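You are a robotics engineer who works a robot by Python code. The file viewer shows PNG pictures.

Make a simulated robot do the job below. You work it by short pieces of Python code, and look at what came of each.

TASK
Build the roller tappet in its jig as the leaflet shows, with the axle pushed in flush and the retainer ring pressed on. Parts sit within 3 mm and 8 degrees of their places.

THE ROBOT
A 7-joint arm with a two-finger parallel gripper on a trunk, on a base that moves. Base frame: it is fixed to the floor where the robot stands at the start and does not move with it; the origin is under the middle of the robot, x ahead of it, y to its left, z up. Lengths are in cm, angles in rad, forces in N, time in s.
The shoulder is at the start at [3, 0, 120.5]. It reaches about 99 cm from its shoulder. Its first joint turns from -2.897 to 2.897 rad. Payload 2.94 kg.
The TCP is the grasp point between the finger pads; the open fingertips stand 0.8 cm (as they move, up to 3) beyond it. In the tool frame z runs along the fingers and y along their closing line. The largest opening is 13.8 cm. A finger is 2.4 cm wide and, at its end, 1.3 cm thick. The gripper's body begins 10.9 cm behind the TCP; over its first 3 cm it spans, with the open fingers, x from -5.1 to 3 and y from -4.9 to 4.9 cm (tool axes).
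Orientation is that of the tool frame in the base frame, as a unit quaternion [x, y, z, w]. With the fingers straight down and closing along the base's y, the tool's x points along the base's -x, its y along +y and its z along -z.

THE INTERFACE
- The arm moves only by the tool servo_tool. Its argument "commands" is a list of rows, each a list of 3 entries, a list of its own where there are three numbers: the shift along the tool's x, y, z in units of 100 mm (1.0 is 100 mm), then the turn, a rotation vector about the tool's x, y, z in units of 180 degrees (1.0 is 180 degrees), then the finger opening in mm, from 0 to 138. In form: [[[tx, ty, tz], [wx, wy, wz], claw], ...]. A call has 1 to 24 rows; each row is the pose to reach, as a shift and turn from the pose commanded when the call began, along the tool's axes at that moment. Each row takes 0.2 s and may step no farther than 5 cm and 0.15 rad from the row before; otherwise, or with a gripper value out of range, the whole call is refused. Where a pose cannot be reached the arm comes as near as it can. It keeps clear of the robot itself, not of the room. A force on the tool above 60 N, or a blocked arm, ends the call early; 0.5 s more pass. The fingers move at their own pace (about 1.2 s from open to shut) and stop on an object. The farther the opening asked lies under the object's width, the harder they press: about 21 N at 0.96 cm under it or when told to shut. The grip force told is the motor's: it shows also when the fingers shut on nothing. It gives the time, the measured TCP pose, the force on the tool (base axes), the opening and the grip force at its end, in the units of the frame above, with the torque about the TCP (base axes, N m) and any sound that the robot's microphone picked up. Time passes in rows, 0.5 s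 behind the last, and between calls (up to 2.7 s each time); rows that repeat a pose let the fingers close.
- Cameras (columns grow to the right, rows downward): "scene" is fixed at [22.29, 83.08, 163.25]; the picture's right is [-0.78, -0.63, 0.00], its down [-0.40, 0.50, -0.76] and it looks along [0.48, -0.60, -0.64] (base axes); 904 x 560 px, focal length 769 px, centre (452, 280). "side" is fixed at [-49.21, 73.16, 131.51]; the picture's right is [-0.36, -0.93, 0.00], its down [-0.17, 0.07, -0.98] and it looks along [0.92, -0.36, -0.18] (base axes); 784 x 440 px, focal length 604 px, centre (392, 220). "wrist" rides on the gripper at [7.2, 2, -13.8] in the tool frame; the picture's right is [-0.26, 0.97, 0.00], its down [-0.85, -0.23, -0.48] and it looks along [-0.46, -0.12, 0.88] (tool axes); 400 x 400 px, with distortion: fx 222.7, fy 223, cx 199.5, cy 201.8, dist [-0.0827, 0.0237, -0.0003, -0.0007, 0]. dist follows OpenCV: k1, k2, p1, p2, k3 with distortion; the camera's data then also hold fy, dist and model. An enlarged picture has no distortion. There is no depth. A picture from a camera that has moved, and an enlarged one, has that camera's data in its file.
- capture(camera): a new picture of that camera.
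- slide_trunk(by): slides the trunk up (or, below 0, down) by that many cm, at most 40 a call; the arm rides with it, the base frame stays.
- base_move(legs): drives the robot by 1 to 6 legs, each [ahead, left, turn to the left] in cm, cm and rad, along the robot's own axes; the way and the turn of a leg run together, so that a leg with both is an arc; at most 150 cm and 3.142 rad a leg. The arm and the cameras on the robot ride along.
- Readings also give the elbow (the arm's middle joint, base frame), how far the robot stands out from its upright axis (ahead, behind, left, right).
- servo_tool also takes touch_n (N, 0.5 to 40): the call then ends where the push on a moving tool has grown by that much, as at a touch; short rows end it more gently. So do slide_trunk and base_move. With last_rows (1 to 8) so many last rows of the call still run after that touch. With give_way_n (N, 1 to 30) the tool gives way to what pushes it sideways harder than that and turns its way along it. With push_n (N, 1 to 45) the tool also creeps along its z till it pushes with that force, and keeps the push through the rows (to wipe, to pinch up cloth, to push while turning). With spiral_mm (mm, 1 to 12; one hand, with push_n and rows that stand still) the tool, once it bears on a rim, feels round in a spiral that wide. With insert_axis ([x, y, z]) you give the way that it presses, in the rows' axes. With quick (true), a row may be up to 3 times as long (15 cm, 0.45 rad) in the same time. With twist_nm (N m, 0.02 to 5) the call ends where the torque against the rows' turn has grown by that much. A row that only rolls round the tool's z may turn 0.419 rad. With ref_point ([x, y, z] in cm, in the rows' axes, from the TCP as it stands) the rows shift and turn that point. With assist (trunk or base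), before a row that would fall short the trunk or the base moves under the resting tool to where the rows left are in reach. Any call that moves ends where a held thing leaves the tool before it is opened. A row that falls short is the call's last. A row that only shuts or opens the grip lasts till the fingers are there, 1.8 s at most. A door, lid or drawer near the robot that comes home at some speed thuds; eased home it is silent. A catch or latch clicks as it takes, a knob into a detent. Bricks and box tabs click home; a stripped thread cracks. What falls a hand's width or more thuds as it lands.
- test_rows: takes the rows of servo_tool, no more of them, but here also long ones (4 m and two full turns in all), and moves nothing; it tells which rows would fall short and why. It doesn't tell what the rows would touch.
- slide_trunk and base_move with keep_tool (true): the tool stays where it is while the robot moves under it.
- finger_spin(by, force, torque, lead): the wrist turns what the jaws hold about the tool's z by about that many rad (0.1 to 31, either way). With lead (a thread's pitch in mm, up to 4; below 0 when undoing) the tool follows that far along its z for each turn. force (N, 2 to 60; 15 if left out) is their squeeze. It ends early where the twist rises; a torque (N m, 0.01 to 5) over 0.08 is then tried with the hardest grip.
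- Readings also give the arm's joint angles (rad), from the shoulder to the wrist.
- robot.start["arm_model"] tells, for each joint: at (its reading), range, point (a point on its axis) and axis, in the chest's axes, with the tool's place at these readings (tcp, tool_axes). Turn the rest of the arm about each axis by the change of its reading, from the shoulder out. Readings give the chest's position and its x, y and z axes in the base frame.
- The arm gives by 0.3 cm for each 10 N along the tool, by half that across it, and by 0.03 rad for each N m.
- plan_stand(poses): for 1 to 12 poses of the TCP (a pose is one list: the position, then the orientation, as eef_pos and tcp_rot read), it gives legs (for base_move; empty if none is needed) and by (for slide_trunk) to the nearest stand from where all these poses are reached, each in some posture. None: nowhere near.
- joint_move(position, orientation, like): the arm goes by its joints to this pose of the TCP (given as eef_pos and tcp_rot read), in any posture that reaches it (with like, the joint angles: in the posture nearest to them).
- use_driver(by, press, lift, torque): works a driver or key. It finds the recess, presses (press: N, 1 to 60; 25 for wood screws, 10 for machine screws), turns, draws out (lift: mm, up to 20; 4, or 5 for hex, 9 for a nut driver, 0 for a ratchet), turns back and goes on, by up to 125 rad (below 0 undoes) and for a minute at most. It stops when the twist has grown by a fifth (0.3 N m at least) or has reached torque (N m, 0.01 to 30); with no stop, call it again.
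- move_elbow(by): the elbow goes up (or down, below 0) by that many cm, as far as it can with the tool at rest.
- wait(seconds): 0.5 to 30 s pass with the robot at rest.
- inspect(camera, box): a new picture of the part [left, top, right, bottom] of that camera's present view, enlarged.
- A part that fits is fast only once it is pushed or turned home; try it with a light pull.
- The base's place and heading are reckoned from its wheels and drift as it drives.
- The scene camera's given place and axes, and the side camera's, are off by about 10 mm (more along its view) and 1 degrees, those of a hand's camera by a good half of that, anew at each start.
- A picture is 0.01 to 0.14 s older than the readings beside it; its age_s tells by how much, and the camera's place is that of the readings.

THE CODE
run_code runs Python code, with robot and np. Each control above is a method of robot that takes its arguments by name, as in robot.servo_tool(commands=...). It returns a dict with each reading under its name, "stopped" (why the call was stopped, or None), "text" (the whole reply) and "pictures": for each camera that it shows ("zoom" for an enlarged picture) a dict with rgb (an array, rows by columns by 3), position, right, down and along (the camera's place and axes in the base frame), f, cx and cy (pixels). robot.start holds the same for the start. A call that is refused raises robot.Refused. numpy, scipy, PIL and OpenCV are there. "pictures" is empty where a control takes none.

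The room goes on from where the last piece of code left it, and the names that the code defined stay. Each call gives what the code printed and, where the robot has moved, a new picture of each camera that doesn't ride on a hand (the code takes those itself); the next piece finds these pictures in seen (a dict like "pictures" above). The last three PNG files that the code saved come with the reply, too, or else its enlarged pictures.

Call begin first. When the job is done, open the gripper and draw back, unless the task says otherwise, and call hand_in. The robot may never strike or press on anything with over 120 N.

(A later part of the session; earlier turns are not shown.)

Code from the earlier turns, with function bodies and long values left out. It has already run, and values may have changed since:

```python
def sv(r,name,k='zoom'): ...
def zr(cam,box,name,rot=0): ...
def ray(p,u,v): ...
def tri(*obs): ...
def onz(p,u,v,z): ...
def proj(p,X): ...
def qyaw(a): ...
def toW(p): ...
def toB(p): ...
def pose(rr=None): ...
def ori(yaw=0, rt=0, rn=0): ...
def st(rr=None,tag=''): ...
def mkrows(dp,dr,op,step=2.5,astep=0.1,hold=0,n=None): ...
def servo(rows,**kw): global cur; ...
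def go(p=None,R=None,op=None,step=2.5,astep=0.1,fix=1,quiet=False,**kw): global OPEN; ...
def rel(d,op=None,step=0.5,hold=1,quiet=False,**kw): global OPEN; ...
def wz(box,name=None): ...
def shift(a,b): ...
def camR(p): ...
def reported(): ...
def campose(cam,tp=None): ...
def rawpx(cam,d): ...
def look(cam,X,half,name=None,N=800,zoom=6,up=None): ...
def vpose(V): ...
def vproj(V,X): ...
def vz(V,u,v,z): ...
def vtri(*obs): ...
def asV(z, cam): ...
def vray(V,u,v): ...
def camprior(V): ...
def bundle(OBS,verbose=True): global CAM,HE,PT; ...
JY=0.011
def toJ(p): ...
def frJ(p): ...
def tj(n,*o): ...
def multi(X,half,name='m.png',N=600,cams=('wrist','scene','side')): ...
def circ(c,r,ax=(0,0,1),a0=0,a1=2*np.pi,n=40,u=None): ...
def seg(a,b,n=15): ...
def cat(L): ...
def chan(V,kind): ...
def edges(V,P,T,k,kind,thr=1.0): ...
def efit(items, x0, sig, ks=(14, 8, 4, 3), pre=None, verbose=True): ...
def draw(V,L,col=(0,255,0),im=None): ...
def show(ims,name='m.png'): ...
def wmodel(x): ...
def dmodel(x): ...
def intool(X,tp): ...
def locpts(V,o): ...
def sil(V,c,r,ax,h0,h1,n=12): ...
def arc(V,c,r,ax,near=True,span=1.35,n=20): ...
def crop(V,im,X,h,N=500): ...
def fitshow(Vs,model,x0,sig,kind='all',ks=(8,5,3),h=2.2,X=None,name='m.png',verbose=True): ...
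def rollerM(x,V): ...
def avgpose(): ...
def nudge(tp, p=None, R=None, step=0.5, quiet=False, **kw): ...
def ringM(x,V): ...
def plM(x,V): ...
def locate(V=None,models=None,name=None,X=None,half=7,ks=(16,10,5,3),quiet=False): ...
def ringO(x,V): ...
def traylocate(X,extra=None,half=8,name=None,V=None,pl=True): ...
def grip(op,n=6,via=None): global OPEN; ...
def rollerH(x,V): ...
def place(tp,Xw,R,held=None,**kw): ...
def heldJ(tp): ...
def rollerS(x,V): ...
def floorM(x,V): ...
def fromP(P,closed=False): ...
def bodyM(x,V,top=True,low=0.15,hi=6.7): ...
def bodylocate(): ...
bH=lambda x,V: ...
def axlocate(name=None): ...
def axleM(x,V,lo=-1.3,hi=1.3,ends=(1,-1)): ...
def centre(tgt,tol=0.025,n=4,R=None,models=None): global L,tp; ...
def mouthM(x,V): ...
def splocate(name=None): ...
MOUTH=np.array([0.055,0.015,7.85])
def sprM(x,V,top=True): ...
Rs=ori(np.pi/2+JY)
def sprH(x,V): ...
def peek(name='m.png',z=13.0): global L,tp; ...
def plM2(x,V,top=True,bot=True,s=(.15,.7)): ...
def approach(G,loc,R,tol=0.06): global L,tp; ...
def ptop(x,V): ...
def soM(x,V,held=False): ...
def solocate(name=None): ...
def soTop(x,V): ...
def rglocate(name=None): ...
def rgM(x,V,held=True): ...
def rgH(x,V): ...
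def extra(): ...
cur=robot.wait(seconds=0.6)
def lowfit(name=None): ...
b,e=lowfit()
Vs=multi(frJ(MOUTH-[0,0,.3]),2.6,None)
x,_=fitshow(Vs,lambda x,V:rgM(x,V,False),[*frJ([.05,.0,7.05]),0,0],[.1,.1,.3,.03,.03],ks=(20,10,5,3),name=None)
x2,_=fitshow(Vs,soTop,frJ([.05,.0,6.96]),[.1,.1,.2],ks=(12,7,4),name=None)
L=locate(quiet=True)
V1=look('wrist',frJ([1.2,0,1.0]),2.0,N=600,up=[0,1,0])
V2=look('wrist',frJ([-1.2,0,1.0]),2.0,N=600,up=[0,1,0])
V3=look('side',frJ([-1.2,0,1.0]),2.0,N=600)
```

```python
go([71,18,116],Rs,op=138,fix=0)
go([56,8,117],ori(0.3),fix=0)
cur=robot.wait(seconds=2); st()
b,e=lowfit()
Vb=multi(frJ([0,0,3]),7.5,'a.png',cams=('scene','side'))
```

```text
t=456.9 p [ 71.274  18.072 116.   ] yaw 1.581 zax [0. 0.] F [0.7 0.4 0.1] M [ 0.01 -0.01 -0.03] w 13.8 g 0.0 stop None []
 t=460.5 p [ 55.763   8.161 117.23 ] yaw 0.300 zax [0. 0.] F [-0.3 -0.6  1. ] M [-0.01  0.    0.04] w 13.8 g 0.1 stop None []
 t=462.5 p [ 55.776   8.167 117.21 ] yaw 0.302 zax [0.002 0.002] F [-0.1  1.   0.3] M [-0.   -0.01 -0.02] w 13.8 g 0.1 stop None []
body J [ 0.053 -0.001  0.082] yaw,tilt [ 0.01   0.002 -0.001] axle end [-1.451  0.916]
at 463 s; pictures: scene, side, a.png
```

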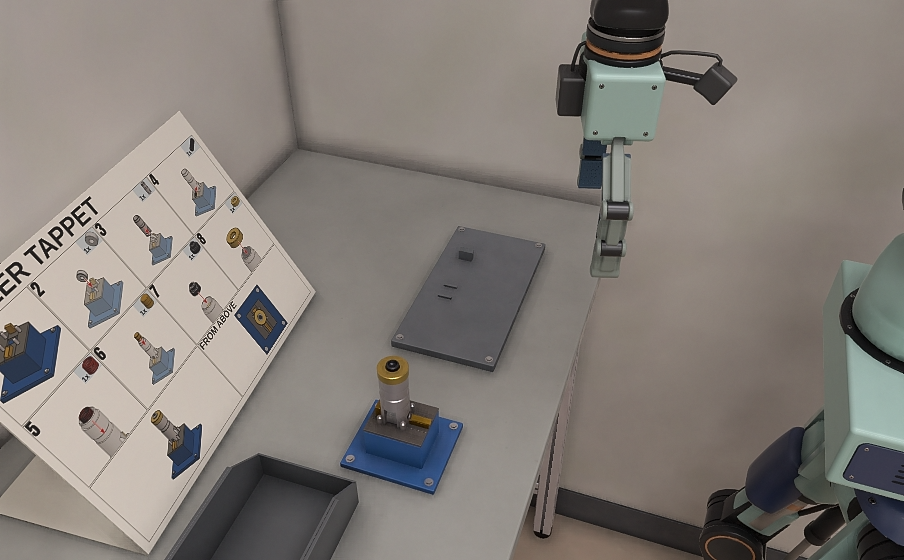

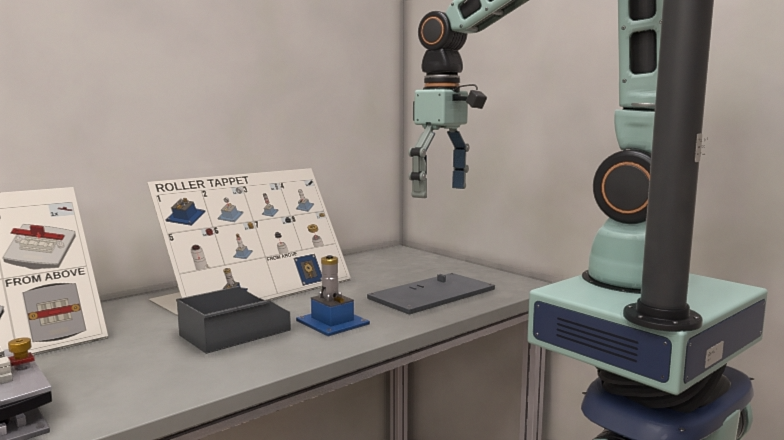

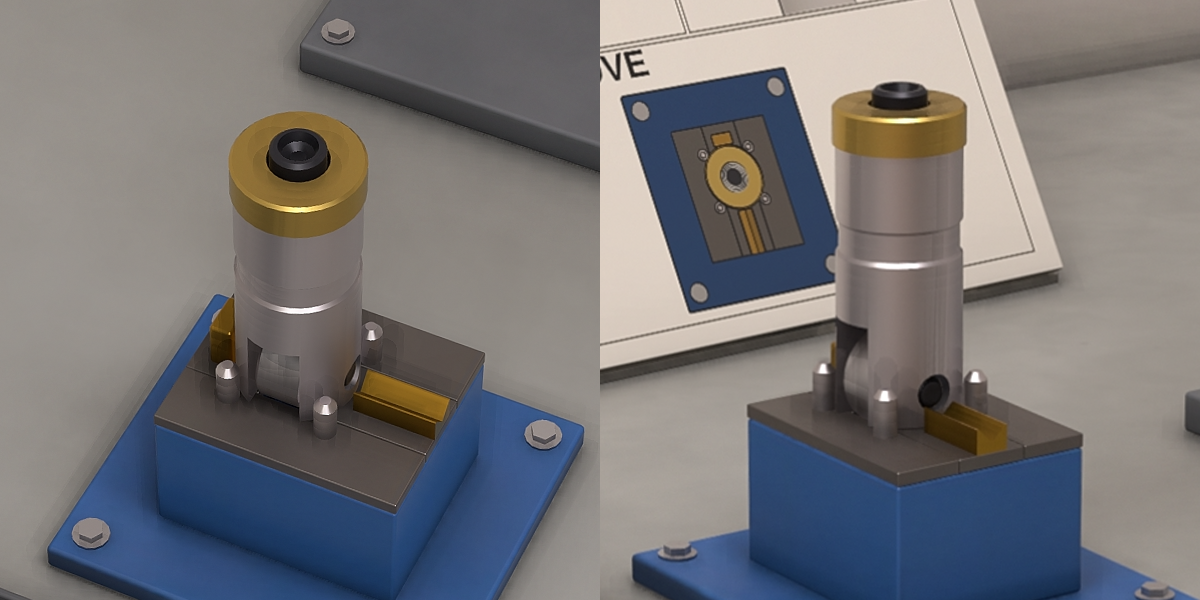

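Request:
hand_in()

```text
Handed in.
```

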